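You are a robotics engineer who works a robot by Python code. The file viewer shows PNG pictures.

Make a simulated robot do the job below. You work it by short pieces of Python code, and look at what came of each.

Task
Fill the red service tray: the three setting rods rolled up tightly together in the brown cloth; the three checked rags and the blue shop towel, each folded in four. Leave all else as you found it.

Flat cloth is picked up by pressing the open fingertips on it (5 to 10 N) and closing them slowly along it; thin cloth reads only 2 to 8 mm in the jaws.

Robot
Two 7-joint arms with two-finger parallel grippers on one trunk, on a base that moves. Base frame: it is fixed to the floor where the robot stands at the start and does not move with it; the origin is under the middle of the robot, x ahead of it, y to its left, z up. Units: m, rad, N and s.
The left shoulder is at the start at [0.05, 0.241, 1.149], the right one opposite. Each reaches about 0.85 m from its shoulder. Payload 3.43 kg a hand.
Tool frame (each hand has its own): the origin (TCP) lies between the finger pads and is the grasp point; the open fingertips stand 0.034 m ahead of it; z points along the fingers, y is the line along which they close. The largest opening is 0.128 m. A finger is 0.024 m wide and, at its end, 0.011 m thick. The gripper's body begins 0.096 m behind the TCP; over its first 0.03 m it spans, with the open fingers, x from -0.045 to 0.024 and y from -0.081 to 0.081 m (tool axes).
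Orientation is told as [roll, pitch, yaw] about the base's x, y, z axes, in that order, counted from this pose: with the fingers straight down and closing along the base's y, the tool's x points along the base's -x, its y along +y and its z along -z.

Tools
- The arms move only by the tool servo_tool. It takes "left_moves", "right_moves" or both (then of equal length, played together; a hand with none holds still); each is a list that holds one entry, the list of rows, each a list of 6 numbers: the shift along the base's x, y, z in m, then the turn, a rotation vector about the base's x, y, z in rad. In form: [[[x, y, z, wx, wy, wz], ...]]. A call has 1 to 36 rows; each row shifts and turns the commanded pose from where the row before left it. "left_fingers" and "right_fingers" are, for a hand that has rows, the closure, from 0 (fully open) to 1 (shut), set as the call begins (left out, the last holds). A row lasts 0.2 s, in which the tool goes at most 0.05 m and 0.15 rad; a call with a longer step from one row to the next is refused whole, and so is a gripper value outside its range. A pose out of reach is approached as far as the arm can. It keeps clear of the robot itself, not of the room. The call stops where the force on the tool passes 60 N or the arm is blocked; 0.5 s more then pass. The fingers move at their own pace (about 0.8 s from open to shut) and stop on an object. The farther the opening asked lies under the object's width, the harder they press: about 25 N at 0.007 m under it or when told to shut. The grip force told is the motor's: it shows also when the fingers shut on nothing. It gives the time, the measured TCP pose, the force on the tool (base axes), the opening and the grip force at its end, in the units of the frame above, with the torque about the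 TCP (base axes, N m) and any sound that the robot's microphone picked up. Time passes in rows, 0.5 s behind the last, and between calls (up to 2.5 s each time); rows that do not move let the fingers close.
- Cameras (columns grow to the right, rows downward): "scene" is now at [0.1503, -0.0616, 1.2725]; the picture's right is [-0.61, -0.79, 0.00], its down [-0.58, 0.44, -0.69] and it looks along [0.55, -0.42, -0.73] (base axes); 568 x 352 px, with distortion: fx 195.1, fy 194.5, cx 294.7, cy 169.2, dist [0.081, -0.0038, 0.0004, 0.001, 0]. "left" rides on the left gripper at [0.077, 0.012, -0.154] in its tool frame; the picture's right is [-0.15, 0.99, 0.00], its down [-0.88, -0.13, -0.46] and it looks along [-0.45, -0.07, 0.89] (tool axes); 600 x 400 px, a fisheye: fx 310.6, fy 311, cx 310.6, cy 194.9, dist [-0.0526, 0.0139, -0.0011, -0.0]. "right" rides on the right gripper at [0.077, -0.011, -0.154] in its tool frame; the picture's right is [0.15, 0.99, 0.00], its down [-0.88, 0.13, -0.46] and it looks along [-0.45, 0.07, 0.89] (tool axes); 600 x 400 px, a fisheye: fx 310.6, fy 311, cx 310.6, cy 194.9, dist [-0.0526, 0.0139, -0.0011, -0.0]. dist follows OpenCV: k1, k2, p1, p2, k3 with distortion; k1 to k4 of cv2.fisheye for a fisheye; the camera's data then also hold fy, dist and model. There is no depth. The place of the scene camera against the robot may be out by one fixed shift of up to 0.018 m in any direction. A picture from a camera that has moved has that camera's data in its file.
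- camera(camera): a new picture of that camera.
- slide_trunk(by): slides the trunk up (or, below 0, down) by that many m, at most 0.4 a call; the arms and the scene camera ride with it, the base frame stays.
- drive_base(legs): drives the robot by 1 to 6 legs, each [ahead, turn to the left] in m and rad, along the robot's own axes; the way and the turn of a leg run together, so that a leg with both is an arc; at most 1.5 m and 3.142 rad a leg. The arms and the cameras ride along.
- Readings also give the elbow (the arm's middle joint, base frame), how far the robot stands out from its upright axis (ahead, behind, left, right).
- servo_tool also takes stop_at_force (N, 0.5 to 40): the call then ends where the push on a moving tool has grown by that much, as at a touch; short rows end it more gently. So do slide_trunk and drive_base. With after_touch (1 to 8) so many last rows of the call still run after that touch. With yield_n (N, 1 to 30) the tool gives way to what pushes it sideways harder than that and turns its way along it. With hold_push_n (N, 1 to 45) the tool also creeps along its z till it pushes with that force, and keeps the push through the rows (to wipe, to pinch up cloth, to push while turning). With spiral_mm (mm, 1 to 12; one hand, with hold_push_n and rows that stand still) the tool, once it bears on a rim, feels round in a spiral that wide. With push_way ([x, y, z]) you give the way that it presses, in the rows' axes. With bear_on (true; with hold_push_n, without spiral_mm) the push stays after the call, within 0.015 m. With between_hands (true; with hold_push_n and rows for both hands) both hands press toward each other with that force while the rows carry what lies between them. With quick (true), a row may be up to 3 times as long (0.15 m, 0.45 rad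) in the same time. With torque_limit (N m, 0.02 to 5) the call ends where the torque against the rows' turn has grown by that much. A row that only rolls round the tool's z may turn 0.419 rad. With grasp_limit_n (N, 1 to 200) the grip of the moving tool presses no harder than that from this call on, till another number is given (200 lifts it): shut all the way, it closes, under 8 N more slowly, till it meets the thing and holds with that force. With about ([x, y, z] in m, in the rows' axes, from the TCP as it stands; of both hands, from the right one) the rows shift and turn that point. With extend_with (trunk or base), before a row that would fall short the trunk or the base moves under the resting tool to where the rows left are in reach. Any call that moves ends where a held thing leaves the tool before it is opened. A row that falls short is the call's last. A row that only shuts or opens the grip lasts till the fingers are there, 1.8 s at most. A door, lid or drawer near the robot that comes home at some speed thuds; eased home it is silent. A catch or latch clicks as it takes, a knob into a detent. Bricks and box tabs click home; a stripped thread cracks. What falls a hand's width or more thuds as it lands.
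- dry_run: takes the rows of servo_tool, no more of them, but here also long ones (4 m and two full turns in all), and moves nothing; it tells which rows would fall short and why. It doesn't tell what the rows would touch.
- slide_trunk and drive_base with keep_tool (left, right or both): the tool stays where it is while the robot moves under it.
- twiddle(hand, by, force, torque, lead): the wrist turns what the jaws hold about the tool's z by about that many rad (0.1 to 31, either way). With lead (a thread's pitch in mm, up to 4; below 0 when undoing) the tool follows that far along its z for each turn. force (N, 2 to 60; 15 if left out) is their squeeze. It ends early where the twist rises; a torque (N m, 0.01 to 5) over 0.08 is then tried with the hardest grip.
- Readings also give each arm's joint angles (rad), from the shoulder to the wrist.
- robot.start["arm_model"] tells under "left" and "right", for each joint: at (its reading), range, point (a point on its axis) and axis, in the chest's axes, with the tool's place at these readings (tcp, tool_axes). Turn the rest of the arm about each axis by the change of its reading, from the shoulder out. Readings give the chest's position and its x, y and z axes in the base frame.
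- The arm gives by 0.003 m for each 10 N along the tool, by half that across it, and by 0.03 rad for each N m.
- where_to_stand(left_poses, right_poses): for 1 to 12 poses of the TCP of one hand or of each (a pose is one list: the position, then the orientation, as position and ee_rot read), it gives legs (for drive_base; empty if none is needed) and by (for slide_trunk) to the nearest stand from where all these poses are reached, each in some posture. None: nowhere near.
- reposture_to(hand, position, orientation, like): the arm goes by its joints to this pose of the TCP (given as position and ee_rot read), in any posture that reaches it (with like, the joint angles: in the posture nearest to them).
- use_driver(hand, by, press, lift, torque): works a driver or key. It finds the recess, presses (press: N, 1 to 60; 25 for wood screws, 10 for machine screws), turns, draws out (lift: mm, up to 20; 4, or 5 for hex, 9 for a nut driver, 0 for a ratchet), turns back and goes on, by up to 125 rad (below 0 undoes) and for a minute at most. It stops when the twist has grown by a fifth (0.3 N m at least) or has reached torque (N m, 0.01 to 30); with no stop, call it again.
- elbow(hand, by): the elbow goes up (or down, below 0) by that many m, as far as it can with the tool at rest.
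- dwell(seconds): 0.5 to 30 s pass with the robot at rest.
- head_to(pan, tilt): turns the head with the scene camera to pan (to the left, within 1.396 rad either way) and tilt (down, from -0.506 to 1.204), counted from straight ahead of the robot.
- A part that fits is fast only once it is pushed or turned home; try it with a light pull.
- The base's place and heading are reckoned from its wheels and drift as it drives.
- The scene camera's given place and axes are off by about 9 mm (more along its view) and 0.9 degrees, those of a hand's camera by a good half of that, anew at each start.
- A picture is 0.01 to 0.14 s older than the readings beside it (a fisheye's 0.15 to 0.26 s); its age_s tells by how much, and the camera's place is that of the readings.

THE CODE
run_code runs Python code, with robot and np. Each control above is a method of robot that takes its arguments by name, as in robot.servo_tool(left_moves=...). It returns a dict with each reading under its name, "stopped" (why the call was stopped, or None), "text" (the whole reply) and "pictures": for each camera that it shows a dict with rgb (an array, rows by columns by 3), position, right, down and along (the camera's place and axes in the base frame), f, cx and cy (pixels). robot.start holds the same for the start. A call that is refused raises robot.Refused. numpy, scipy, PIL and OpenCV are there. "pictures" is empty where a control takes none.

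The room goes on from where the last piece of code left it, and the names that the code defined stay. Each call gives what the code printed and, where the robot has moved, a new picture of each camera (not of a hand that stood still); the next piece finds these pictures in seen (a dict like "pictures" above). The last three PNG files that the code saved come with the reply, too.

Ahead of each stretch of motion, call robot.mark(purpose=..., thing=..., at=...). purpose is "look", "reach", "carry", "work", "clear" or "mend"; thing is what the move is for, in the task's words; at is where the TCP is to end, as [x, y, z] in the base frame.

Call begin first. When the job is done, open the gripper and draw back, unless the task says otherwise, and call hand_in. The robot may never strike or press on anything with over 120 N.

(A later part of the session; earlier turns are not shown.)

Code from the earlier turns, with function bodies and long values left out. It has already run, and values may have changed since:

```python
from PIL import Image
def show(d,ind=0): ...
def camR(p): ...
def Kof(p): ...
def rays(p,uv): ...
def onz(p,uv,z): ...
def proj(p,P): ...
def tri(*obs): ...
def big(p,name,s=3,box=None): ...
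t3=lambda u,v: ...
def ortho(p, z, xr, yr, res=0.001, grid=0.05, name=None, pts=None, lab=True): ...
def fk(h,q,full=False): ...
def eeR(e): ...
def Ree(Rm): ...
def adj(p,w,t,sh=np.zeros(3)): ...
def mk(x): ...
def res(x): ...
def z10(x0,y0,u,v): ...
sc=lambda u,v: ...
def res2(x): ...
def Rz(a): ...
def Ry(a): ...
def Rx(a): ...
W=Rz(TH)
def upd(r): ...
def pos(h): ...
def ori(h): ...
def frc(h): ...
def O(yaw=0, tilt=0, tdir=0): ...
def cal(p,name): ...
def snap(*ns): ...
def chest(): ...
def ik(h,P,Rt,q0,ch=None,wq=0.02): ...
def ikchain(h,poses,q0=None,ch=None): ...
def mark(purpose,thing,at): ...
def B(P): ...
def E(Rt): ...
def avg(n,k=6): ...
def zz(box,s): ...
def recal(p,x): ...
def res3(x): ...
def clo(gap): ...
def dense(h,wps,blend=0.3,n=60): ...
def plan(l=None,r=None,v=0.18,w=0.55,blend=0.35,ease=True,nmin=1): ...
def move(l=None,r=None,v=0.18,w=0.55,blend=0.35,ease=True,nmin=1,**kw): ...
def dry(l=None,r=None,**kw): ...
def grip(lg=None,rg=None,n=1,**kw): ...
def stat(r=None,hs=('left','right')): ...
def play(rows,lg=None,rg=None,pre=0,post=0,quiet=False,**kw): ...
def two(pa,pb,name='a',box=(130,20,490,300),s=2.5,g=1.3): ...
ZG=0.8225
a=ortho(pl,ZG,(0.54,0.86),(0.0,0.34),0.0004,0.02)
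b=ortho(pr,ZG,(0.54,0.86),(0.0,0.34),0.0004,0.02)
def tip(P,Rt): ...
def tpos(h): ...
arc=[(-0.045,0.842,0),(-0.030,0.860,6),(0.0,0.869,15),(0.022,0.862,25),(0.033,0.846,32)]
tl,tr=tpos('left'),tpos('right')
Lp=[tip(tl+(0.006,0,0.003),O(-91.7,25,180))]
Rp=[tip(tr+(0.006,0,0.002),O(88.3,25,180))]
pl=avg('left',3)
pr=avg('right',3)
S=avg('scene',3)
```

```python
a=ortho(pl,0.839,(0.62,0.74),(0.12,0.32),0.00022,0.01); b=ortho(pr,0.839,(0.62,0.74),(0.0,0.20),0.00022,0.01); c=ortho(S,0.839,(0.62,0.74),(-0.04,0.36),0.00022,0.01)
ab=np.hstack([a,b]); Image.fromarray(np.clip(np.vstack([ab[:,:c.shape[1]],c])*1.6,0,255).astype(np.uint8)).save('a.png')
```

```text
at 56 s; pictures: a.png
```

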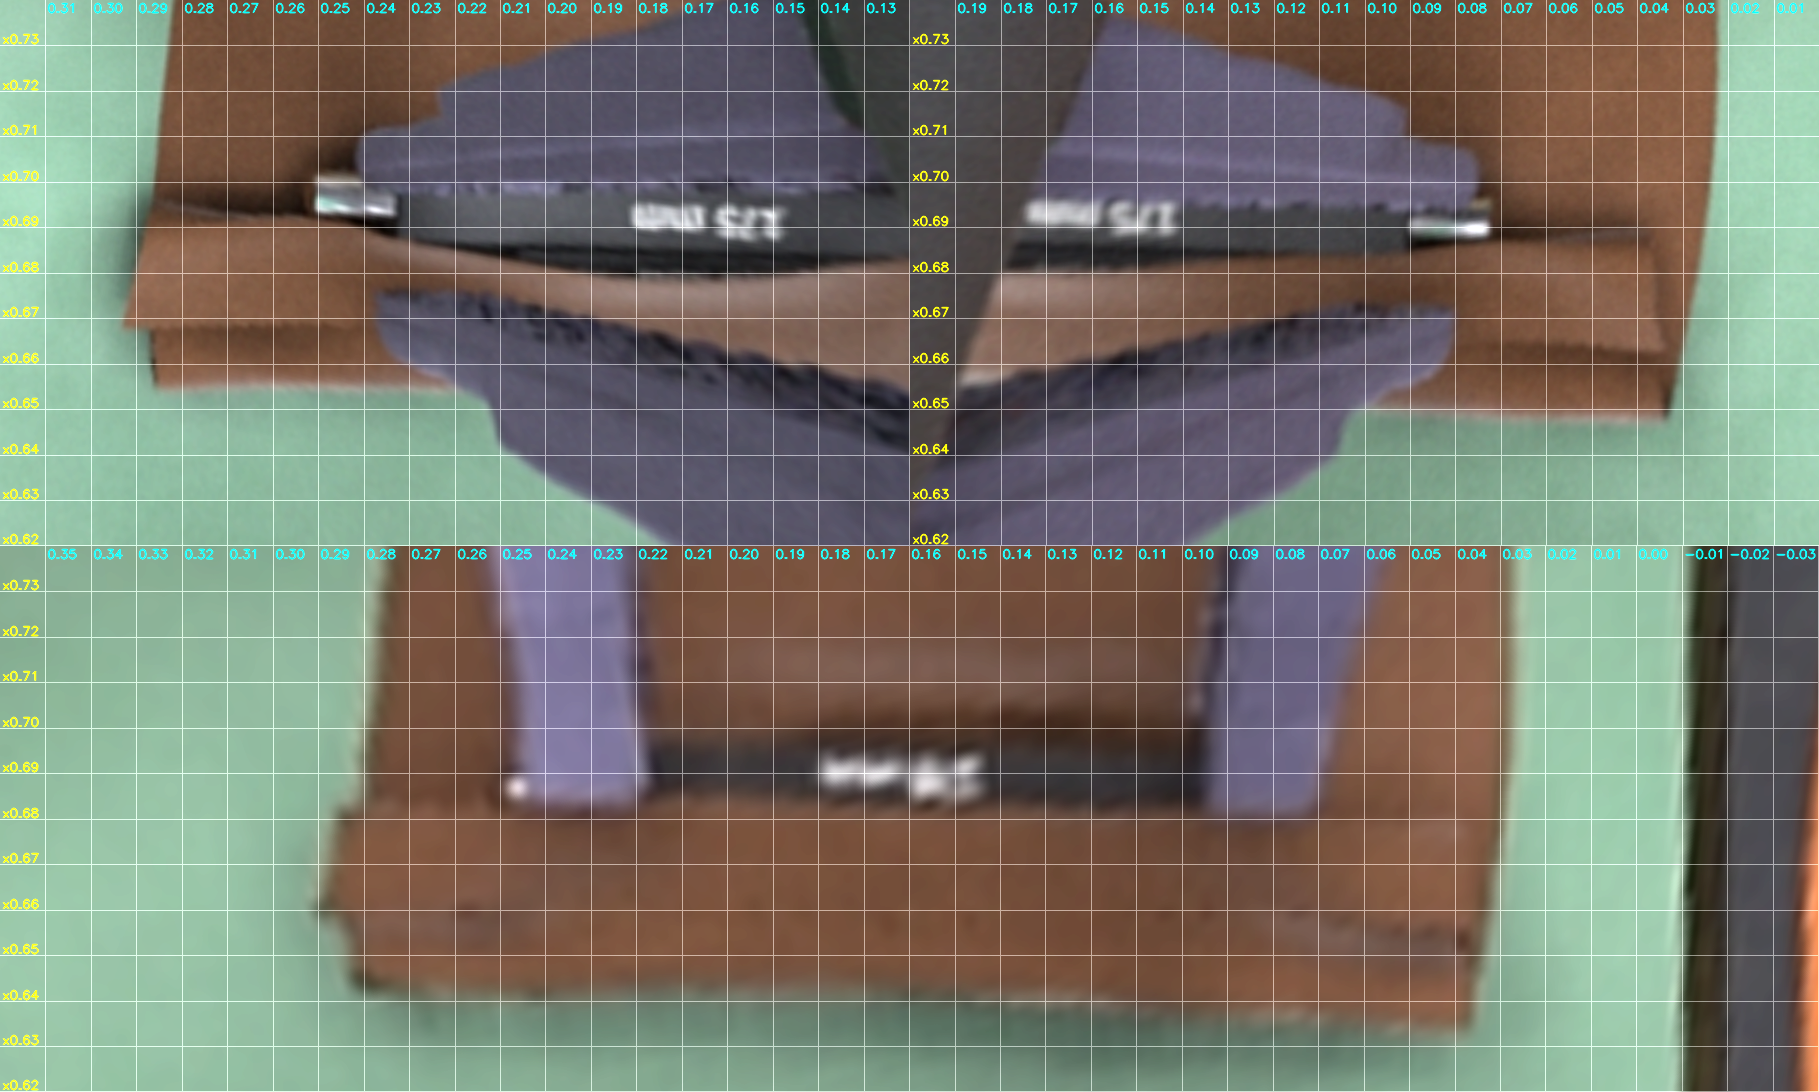

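```python
OL,OR=O(-91.7),O(88.3)
mark('work','the inner wrap of the brown cloth',(0.714,0.22,0.872))
Lp=[tip((0.688,0.229,0.862),O(-91.7,17,180)),tip((0.661,0.220,0.860),OL),tip((0.660,0.220,0.845),OL)]
Rp=[tip((0.684,0.091,0.862),O(88.3,17,180)),tip((0.657,0.099,0.860),OR),tip((0.656,0.099,0.845),OR)]
move(l=Lp,r=Rp,v=0.07,w=0.4,lg=0.004,rg=0.004)
Lp=[tip((0.662,0.220,0.8392),OL),tip((0.690,0.220,0.8392),OL),tip((0.712,0.220,0.8392),OL),tip((0.716,0.220,0.833),OL)]
Rp=[tip((0.658,0.099,0.8392),OR),tip((0.686,0.099,0.8392),OR),tip((0.708,0.099,0.8392),OR),tip((0.712,0.099,0.833),OR)]
move(l=Lp,r=Rp,v=0.03,blend=0.15)
pl=avg('left',3); pr=avg('right',3); two(pl,pr,g=1.7)
S=avg('scene',3); big(S,'b',8,(255,165,425,300))
```

```text
l [0.6601 0.221  0.8786] z [-0.  0. -1.] F [ 0.4 -1.8  2.2] gap 0.0039 0.1 q [ 1.21  0.44 -1.46  1.82  1.25 -1.61 -0.24]
  r [0.6556 0.0989 0.8791] z [-0. -0. -1.] F [-0.7 -0.2 -0.1] gap 0.0039 0.1 q [ 1.21  0.4  -1.47  1.82  1.24 -1.61 -0.16]
  l [0.716  0.2201 0.8666] z [-0. -0. -1.] F [ 0.8 -1.4 -0.2] gap 0.0039 0.1 q [ 1.22  0.38 -1.44  1.59  1.25 -1.56 -0.41]
  r [0.7124 0.0988 0.8666] z [ 0.  0. -1.] F [-0.3  0.3  0.7] gap 0.0039 0.0 q [ 1.22  0.35 -1.46  1.58  1.24 -1.56 -0.34]
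at 61 s; pictures: scene, right, left, a.png, b.png
```

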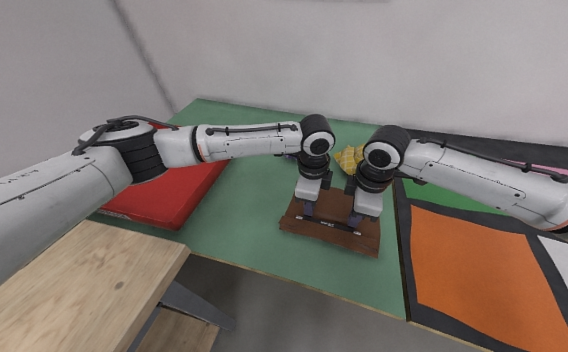

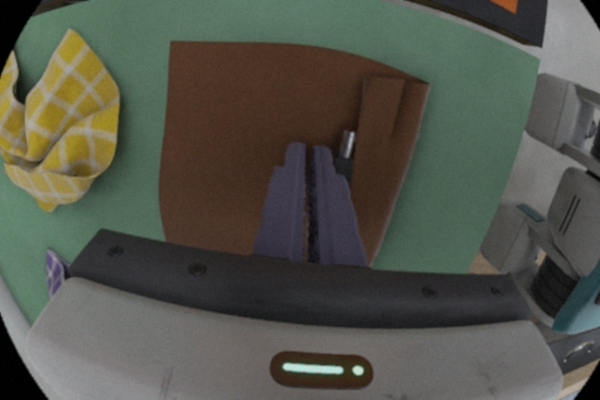

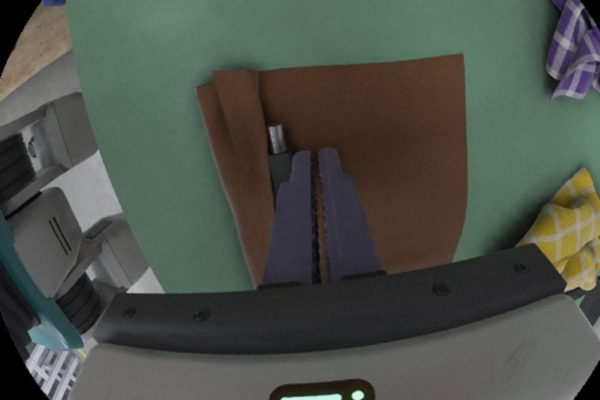

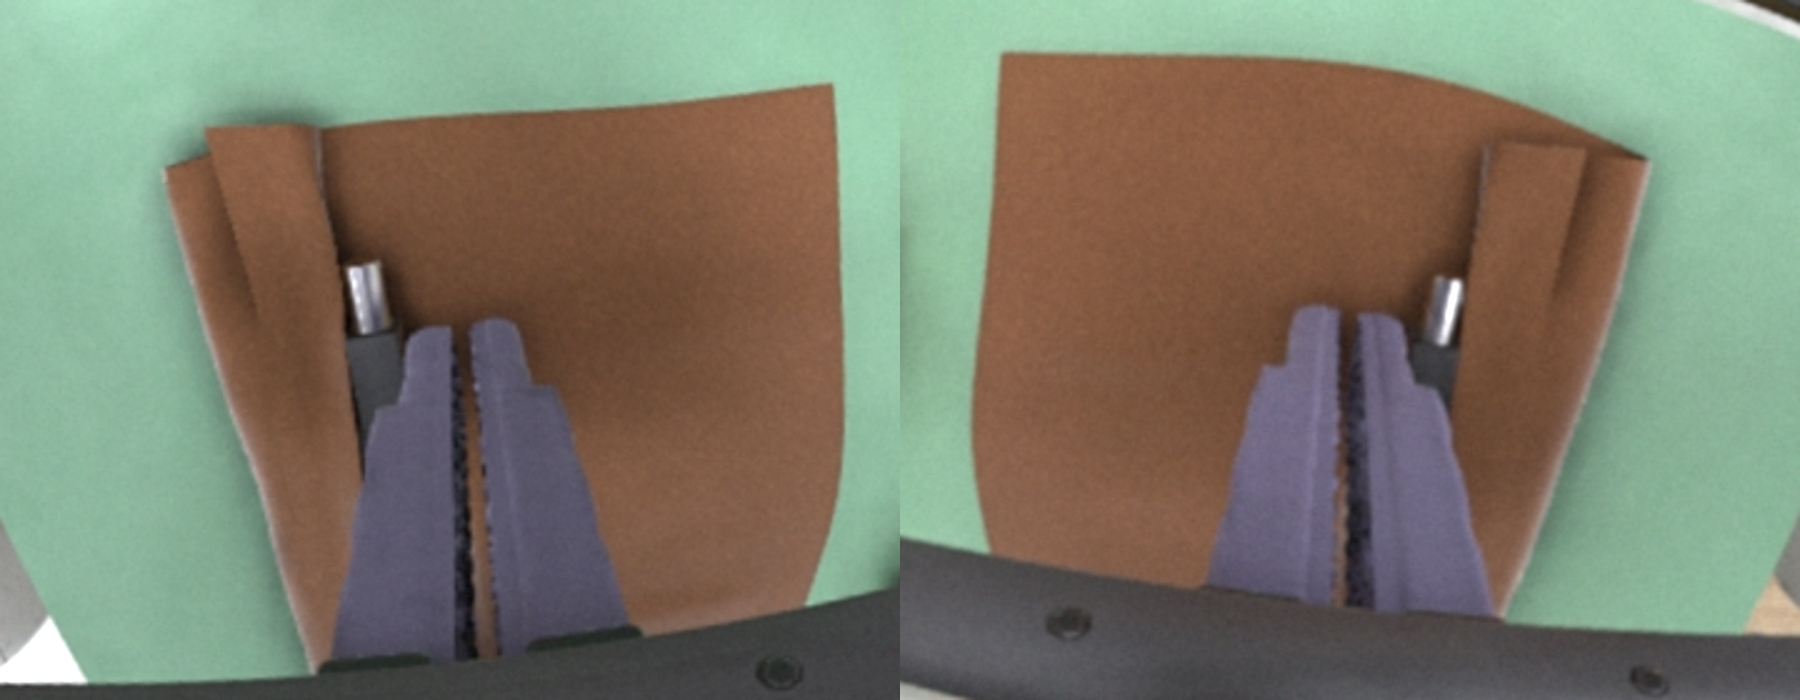

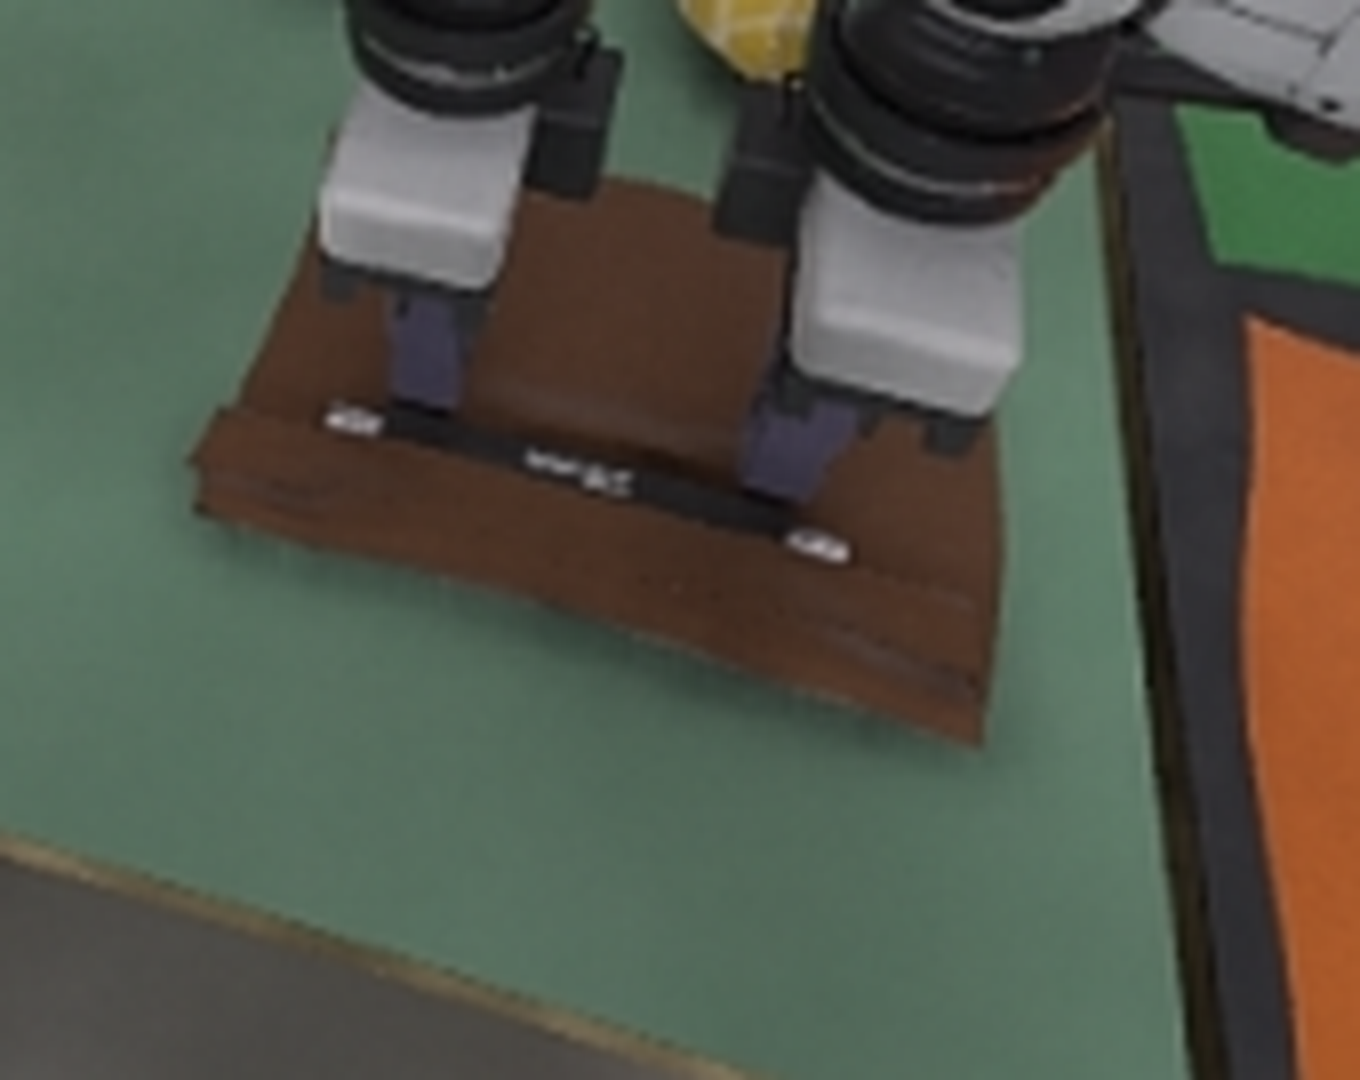

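```python
mark('mend','the inner wrap of the brown cloth',(0.70,0.213,0.871))
Lp=[tip((0.714,0.219,0.852),OL),tip((0.659,0.2135,0.852),OL),tip((0.659,0.2135,0.840),OL)]
Rp=[tip((0.710,0.100,0.852),OR),tip((0.656,0.1085,0.852),OR),tip((0.656,0.1085,0.840),OR)]
x=dry(l=Lp,r=Rp)
```

```text
DRY every row is in reach
at 61 s; pictures: scene
```

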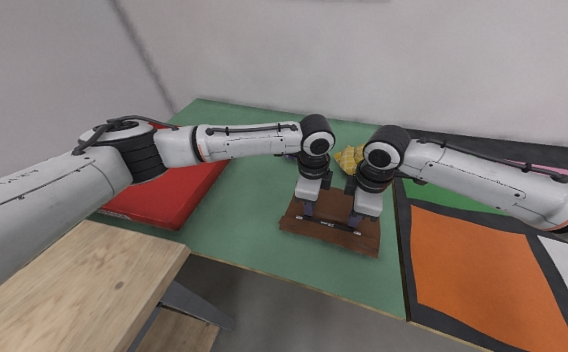

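```python
move(l=Lp,r=Rp,v=0.07,blend=0.25)
play({'left':np.zeros((7,6)),'right':np.zeros((7,6))},hold_push_n=4)
print(tpos('left'),tpos('right'))
pl=avg('left',3); pr=avg('right',3); two(pl,pr,g=1.7)
```

```text
l [0.6588 0.2137 0.8742] z [ 0. -0. -1.] F [-0.  -1.1  1.7] gap 0.0039 0.0 q [ 1.2   0.43 -1.46  1.82  1.23 -1.6  -0.23]
  r [0.6557 0.109  0.8745] z [-0. -0. -1.] F [-0.8 -0.6  1.6] gap 0.0039 0.1 q [ 1.21  0.37 -1.48  1.79  1.24 -1.61 -0.16]
  l [0.6587 0.2134 0.8701] z [ 0. -0. -1.] F [ 0.9 -2.4  2.8] gap 0.0039 0.5 q [ 1.19  0.43 -1.47  1.82  1.22 -1.59 -0.23]
  r [0.6562 0.1086 0.8699] z [-0.  0. -1.] F [-0.4  0.3  2.7] gap 0.0039 0.0 q [ 1.2   0.37 -1.48  1.78  1.23 -1.6  -0.16]
[0.6588 0.2133 0.8361] [0.6562 0.1086 0.8359]
at 65 s; pictures: scene, right, left, a.png
```

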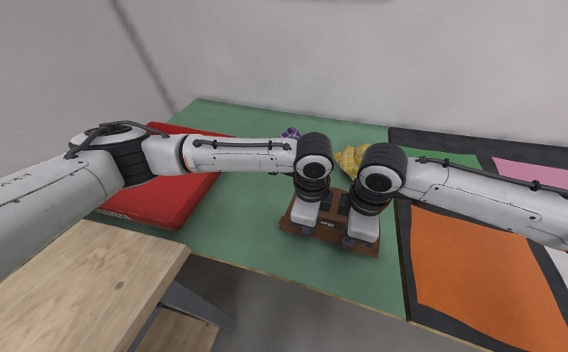

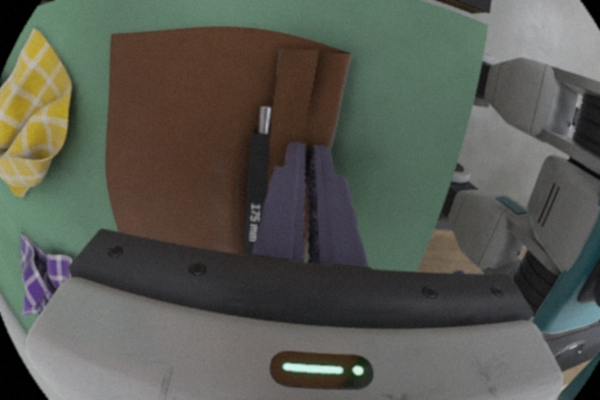

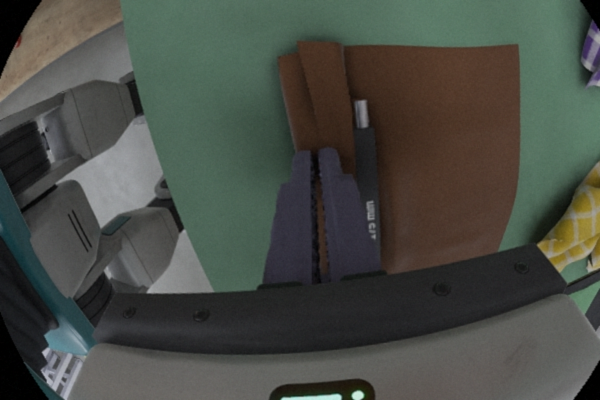

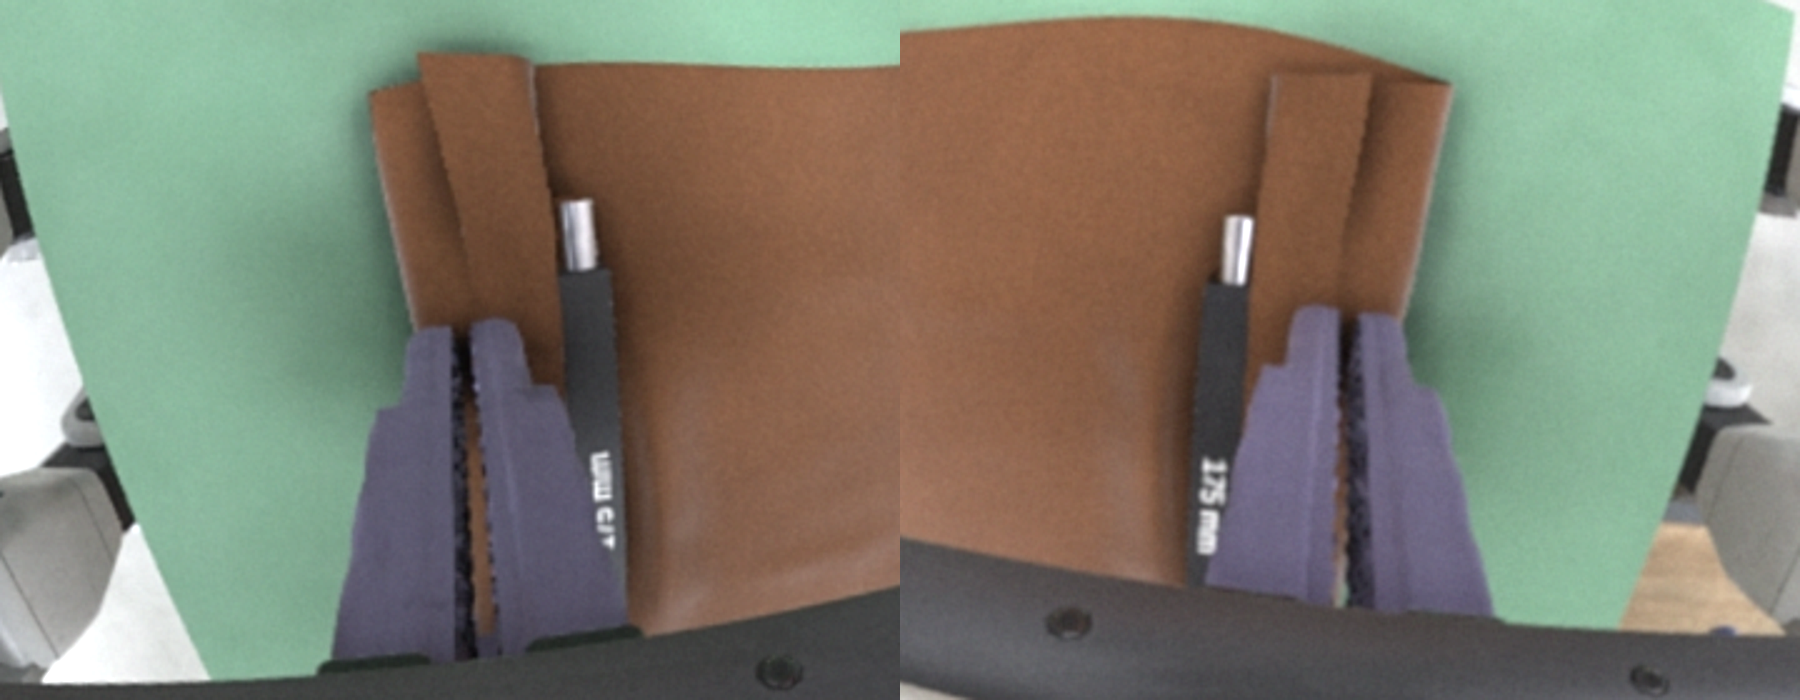

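```python
move(l=[pos('left')+(0.024,-0.0007,0)],r=[pos('right')+(0.024,-0.0007,0)],v=0.02,ease=False,hold_push_n=4)
print(tpos('left'),tpos('right'))
pl=avg('left',3); pr=avg('right',3); two(pl,pr,g=1.7)
S=avg('scene',3); big(S,'b',8,(255,165,425,300))
```

```text
l [0.6817 0.2125 0.87  ] z [ 0. -0. -1.] F [-1.7 -0.6  4.4] gap 0.0039 0.0 q [ 1.2   0.4  -1.46  1.72  1.23 -1.58 -0.3 ]
  r [0.6782 0.108  0.8697] z [-0.  0. -1.] F [-2.1 -0.6  3.7] gap 0.0037 0.1 q [ 1.21  0.36 -1.47  1.69  1.24 -1.59 -0.23]
[0.6818 0.2124 0.836 ] [0.678  0.108  0.8357]
at 67 s; pictures: scene, right, left, a.png, b.png
```

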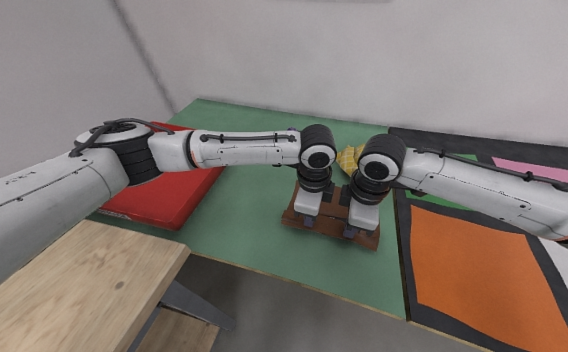

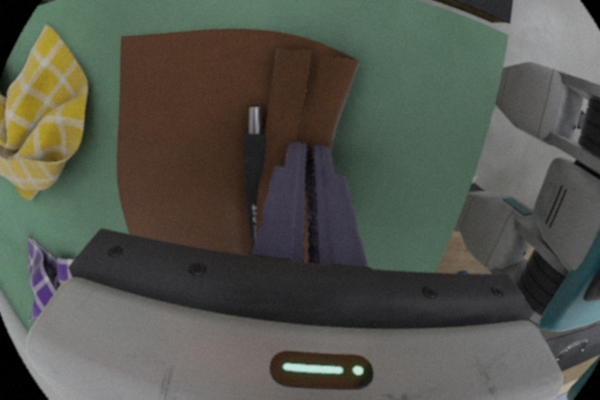

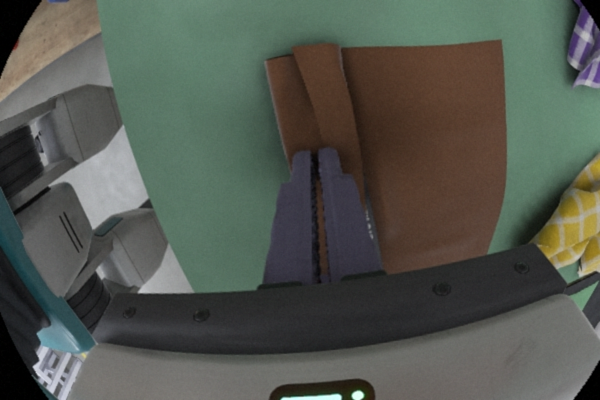

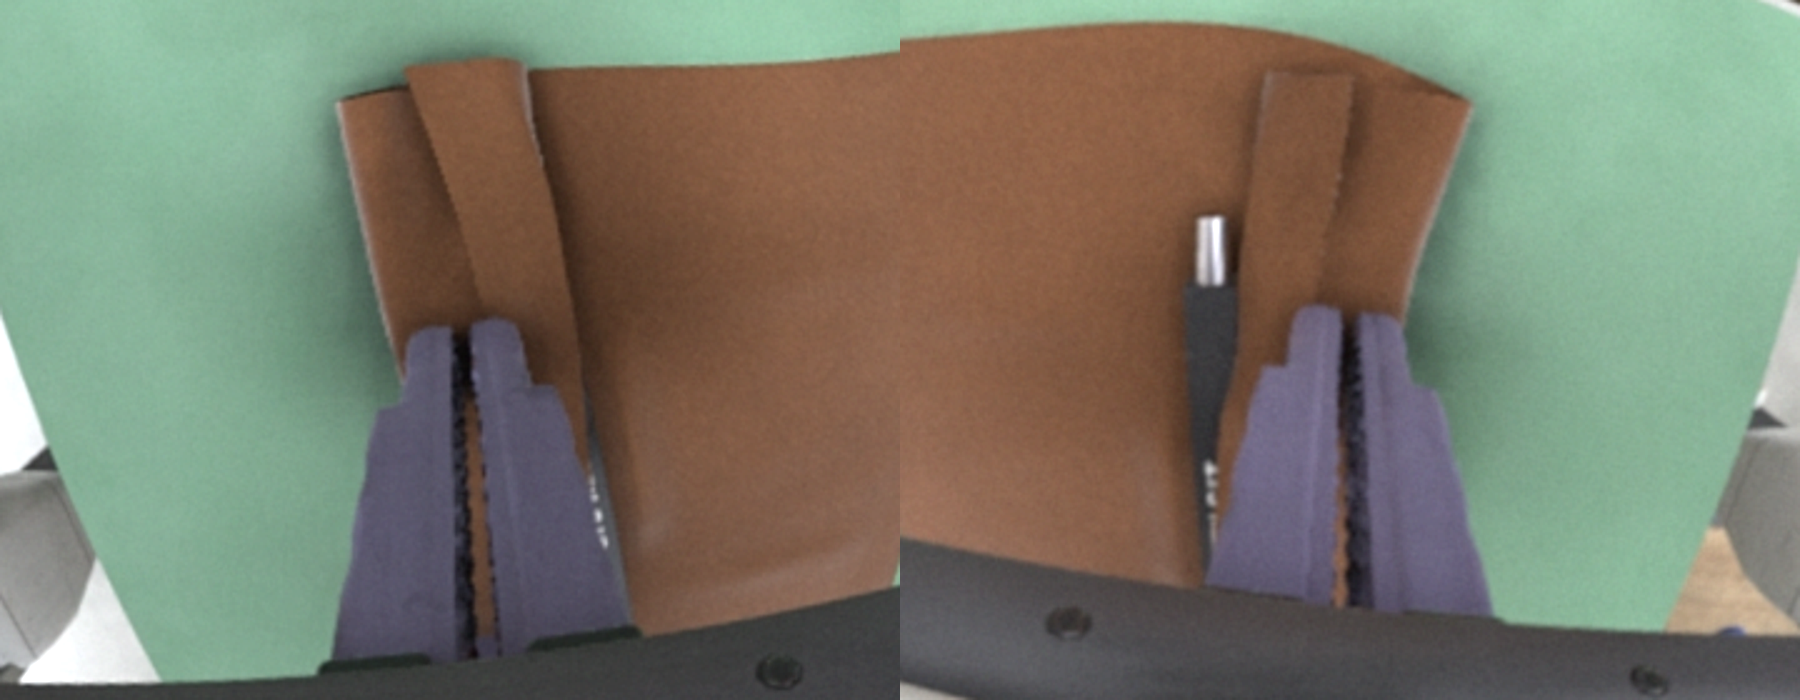

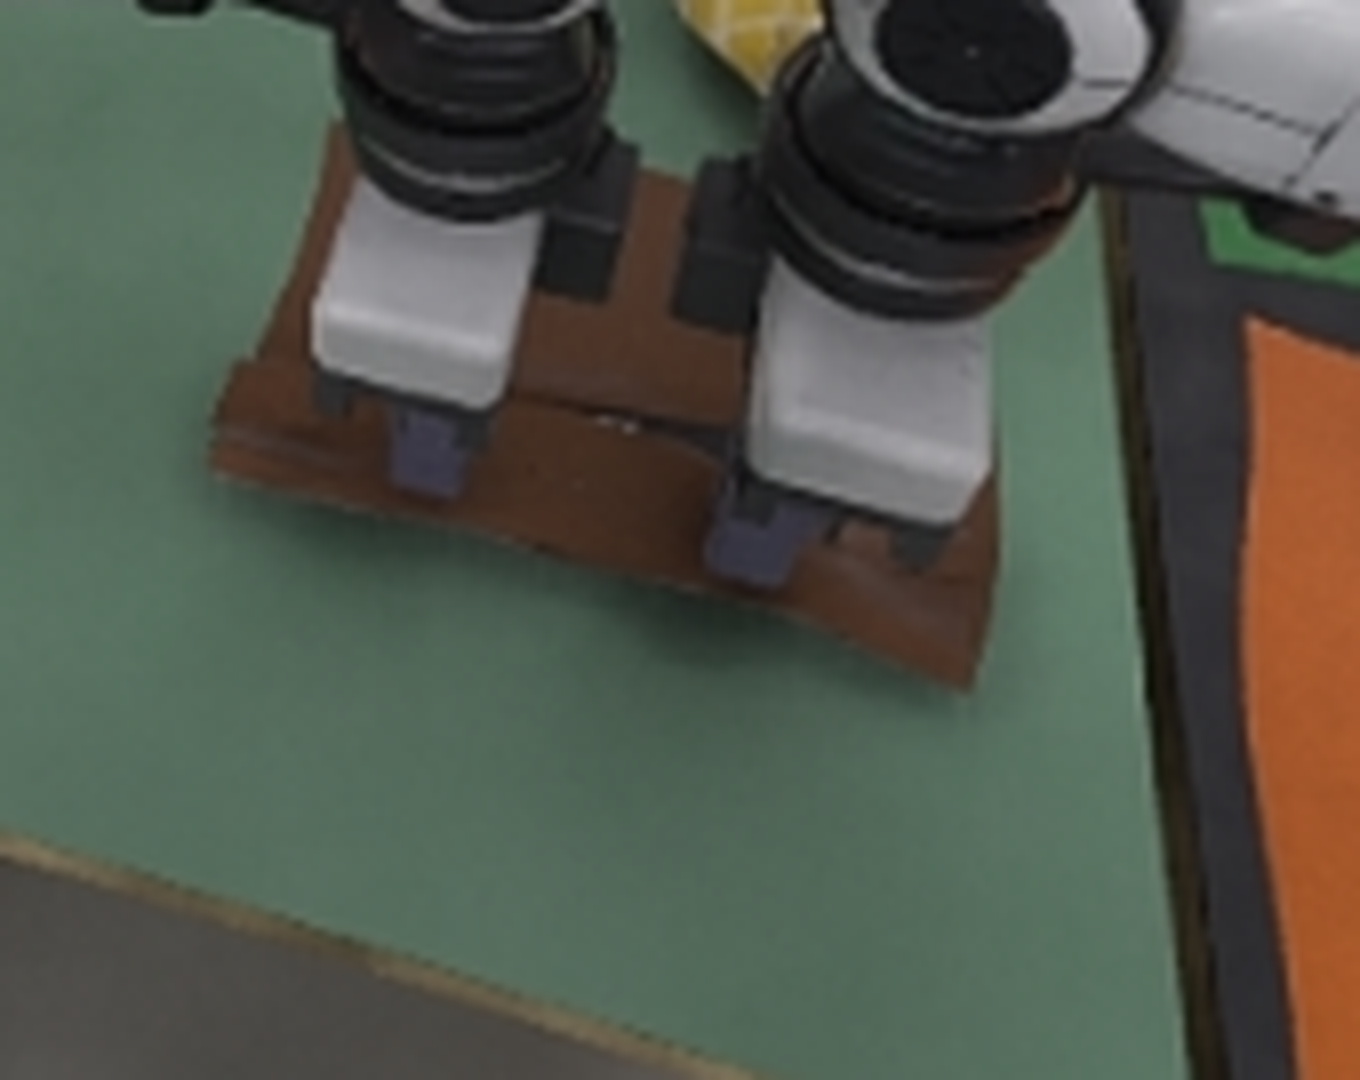

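```python
def ortho2(pl,pr,z,xr,yl,yr_,res=0.0003,grid=0.01,name='a',g=1.6):
    a=ortho(pl,z,xr,yl,res,grid); b=ortho(pr,z,xr,yr_,res,grid)
    Image.fromarray(np.clip(np.hstack([a,b])*g,0,255).astype(np.uint8)).save(name+'.png')
ortho2(pl,pr,0.836,(0.64,0.86),(0.10,0.32),(0.0,0.22),0.00025)
ortho(S,0.8215,(0.6,0.9),(-0.02,0.34),0.0004,0.02,'b')
```

```text
at 67 s; pictures: a.png, b.png
```

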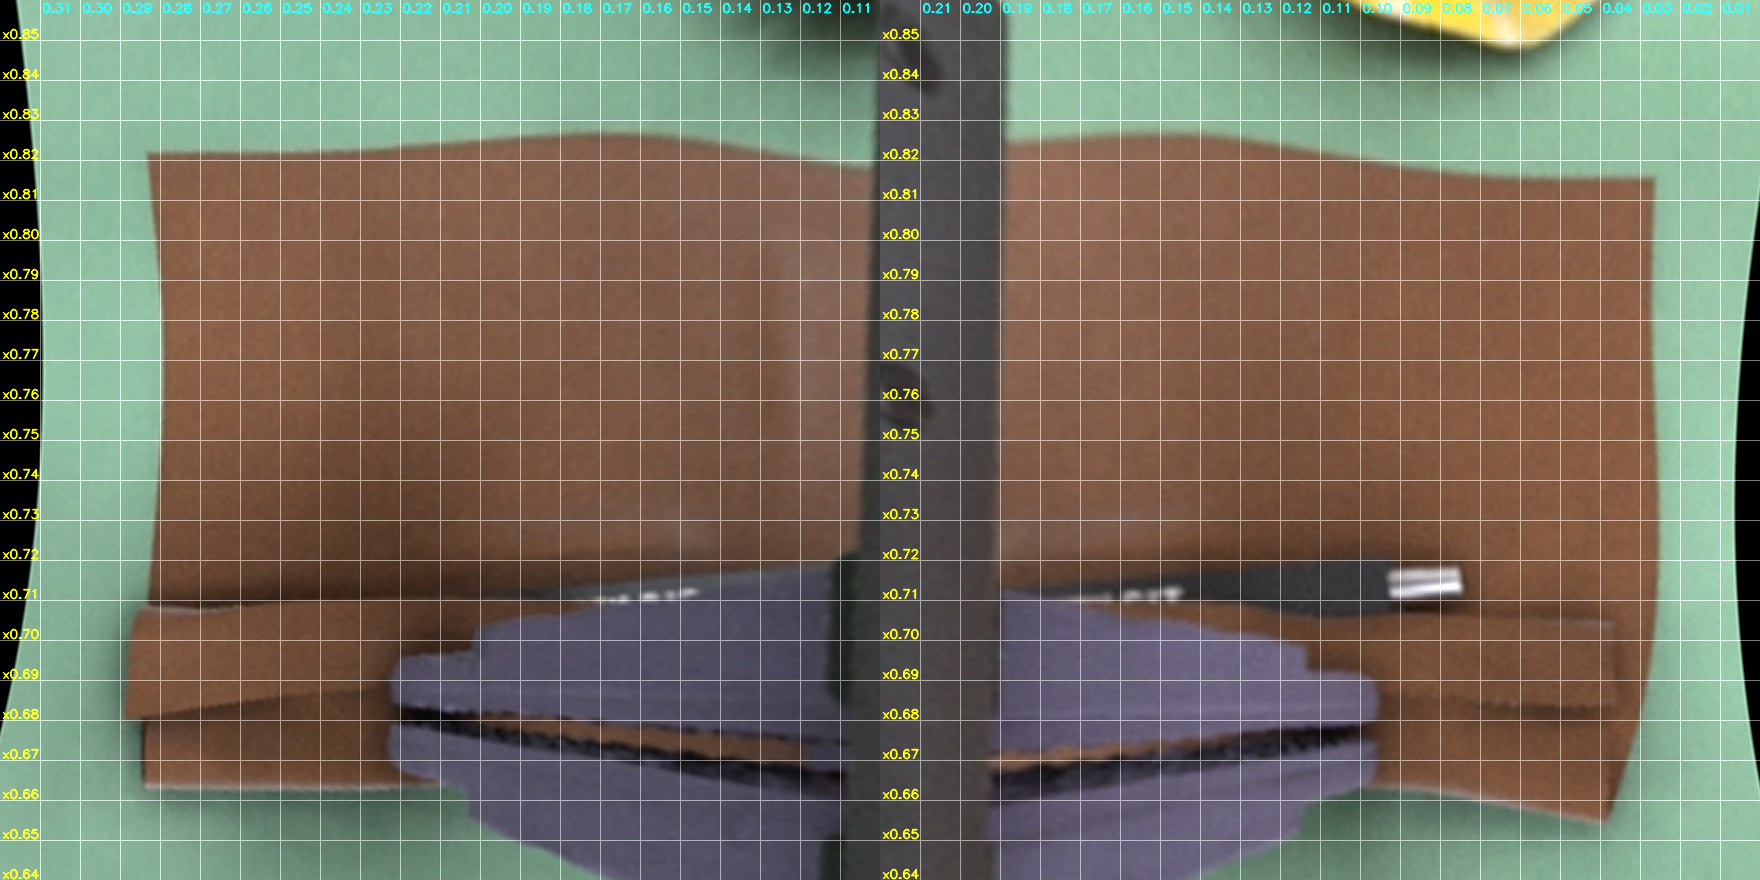

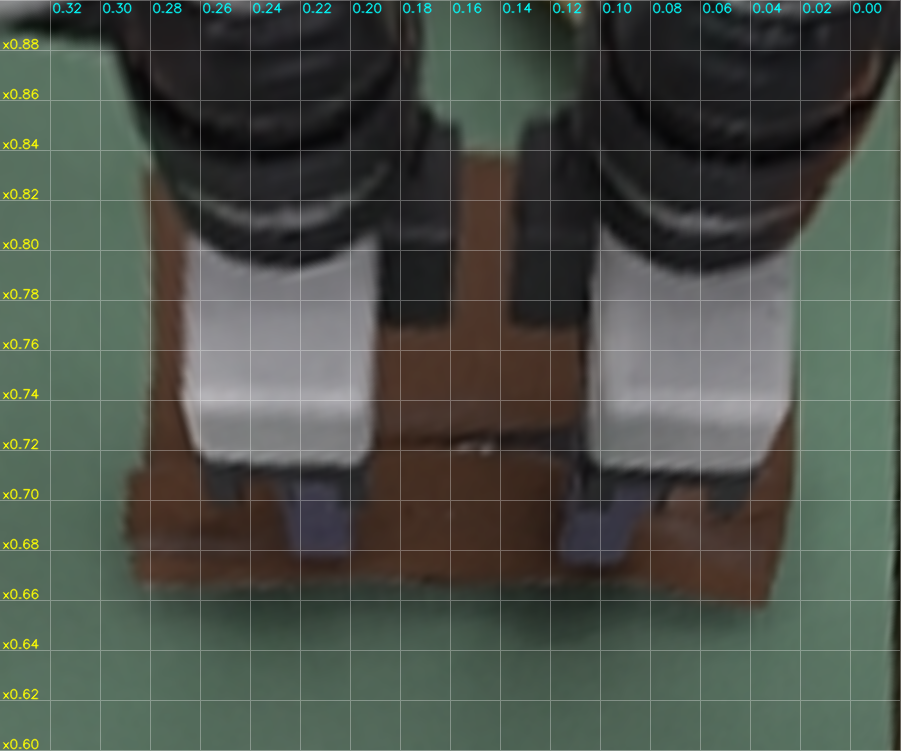

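```python
def spread(g,dx,n=2,F=4):
    rows={h:np.tile(np.r_[W@np.array([dx/n,0,0]),0,0,0],(n,1)) for h in('left','right')}
    return play(rows,lg=g,rg=g,hold_push_n=F,post=1)
spread(0.02,0.006,1)
pl=avg('left',3); pr=avg('right',3); two(pl,pr,g=1.7)
```

```text
l [0.6884 0.2128 0.8699] z [ 0.   -0.01 -1.  ] F [ 0.4 -2.3  2.6] gap 0.02 0.1 q [ 1.21  0.4  -1.45  1.7   1.23 -1.58 -0.32]
  r [0.6854 0.1077 0.868 ] z [-0.  0. -1.] F [ 0.3  0.5 -0.1] gap 0.0198 0.1 q [ 1.21  0.35 -1.47  1.67  1.24 -1.58 -0.25]
at 68 s; pictures: scene, right, left, a.png
```

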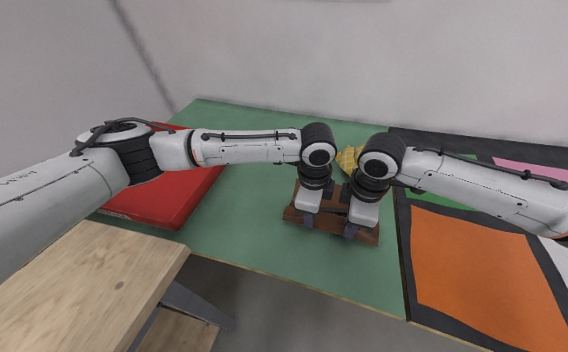

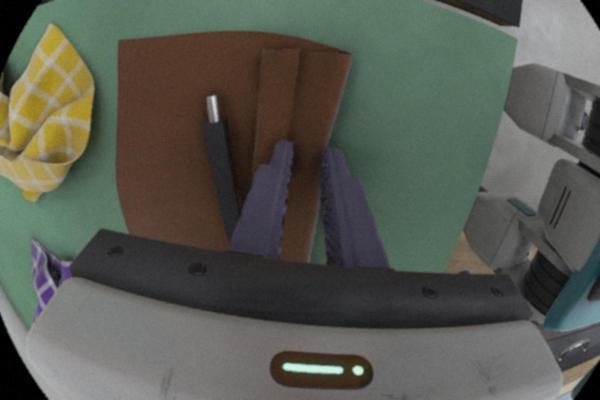

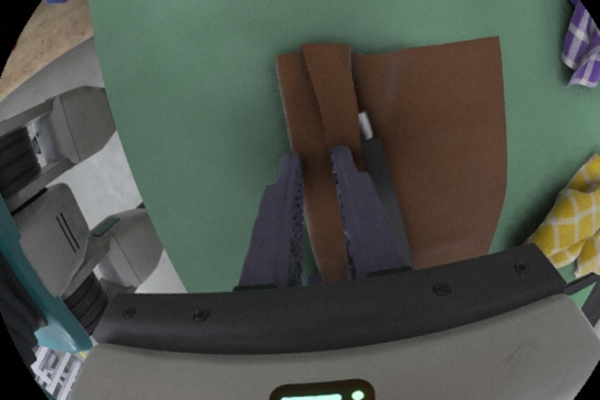

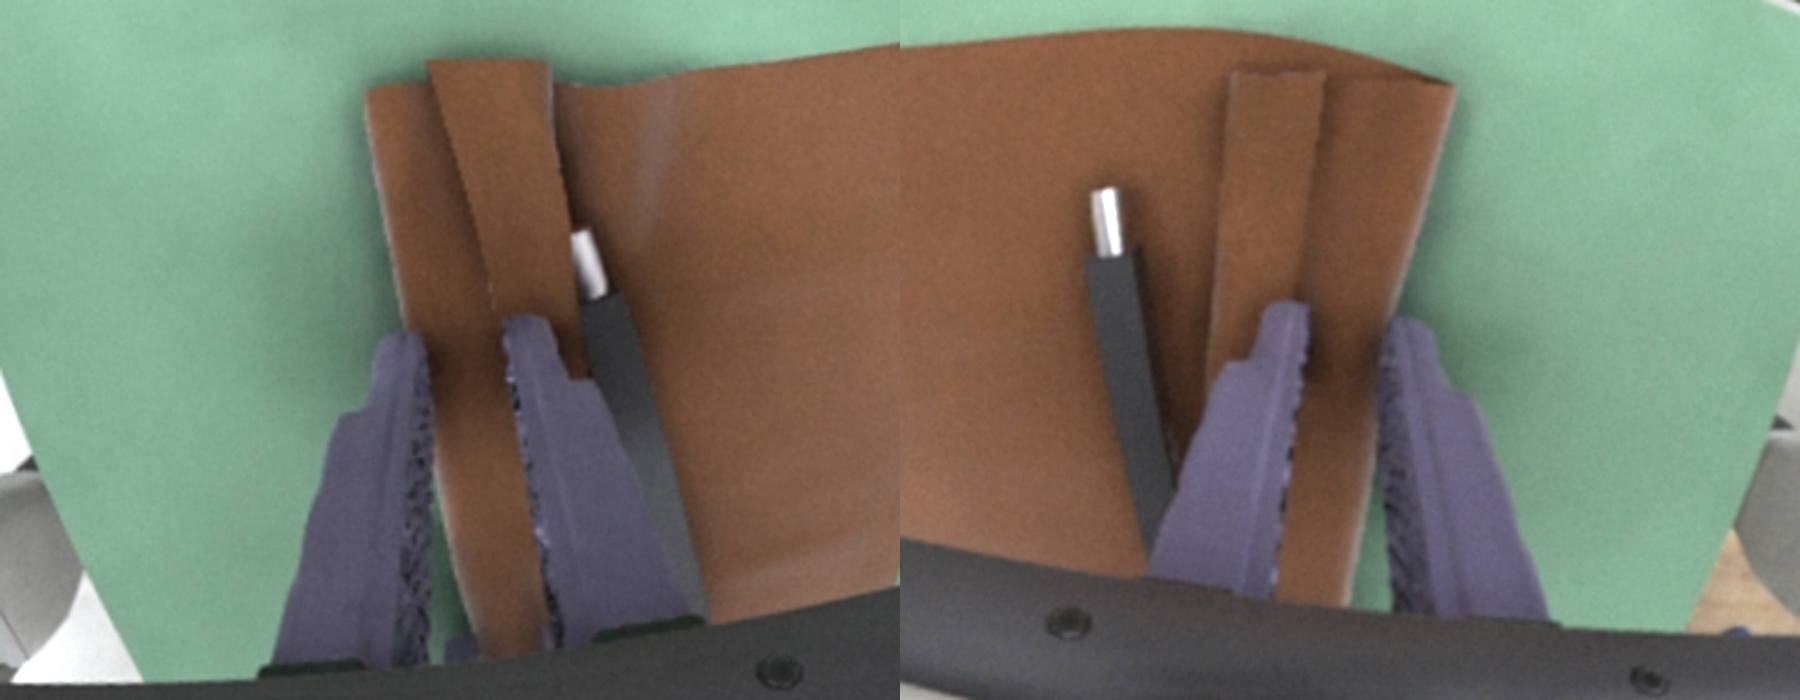

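```python
mark('mend','the setting rods',(0.76,0.21,0.90))
pL,pR=pos('left'),pos('right')
move(l=[pL+(0,0,0.03),((0.765,0.222,0.905),O(-91.7))],r=[pR+(0,0,0.03),((0.775,0.10,0.905),O(88.3))],v=0.1)
pl=avg('left',3); pr=avg('right',3); S=avg('scene',3)
ortho2(pl,pr,0.833,(0.64,0.86),(0.10,0.32),(0.0,0.22),0.00025)
big(S,'b',8,(255,150,425,285))
```

```text
l [0.7654 0.2222 0.9041] z [ 0.  0. -1.] F [-1.6 -2.8  1.1] gap 0.02 0.1 q [ 1.3   0.32 -1.39  1.4   1.3  -1.61 -0.55]
  r [0.7757 0.0998 0.9056] z [-0.  0. -1.] F [-0.9  0.4  0.1] gap 0.0198 0.1 q [ 1.31  0.25 -1.4   1.3   1.3  -1.61 -0.53]
at 70 s; pictures: scene, right, left, a.png, b.png
```

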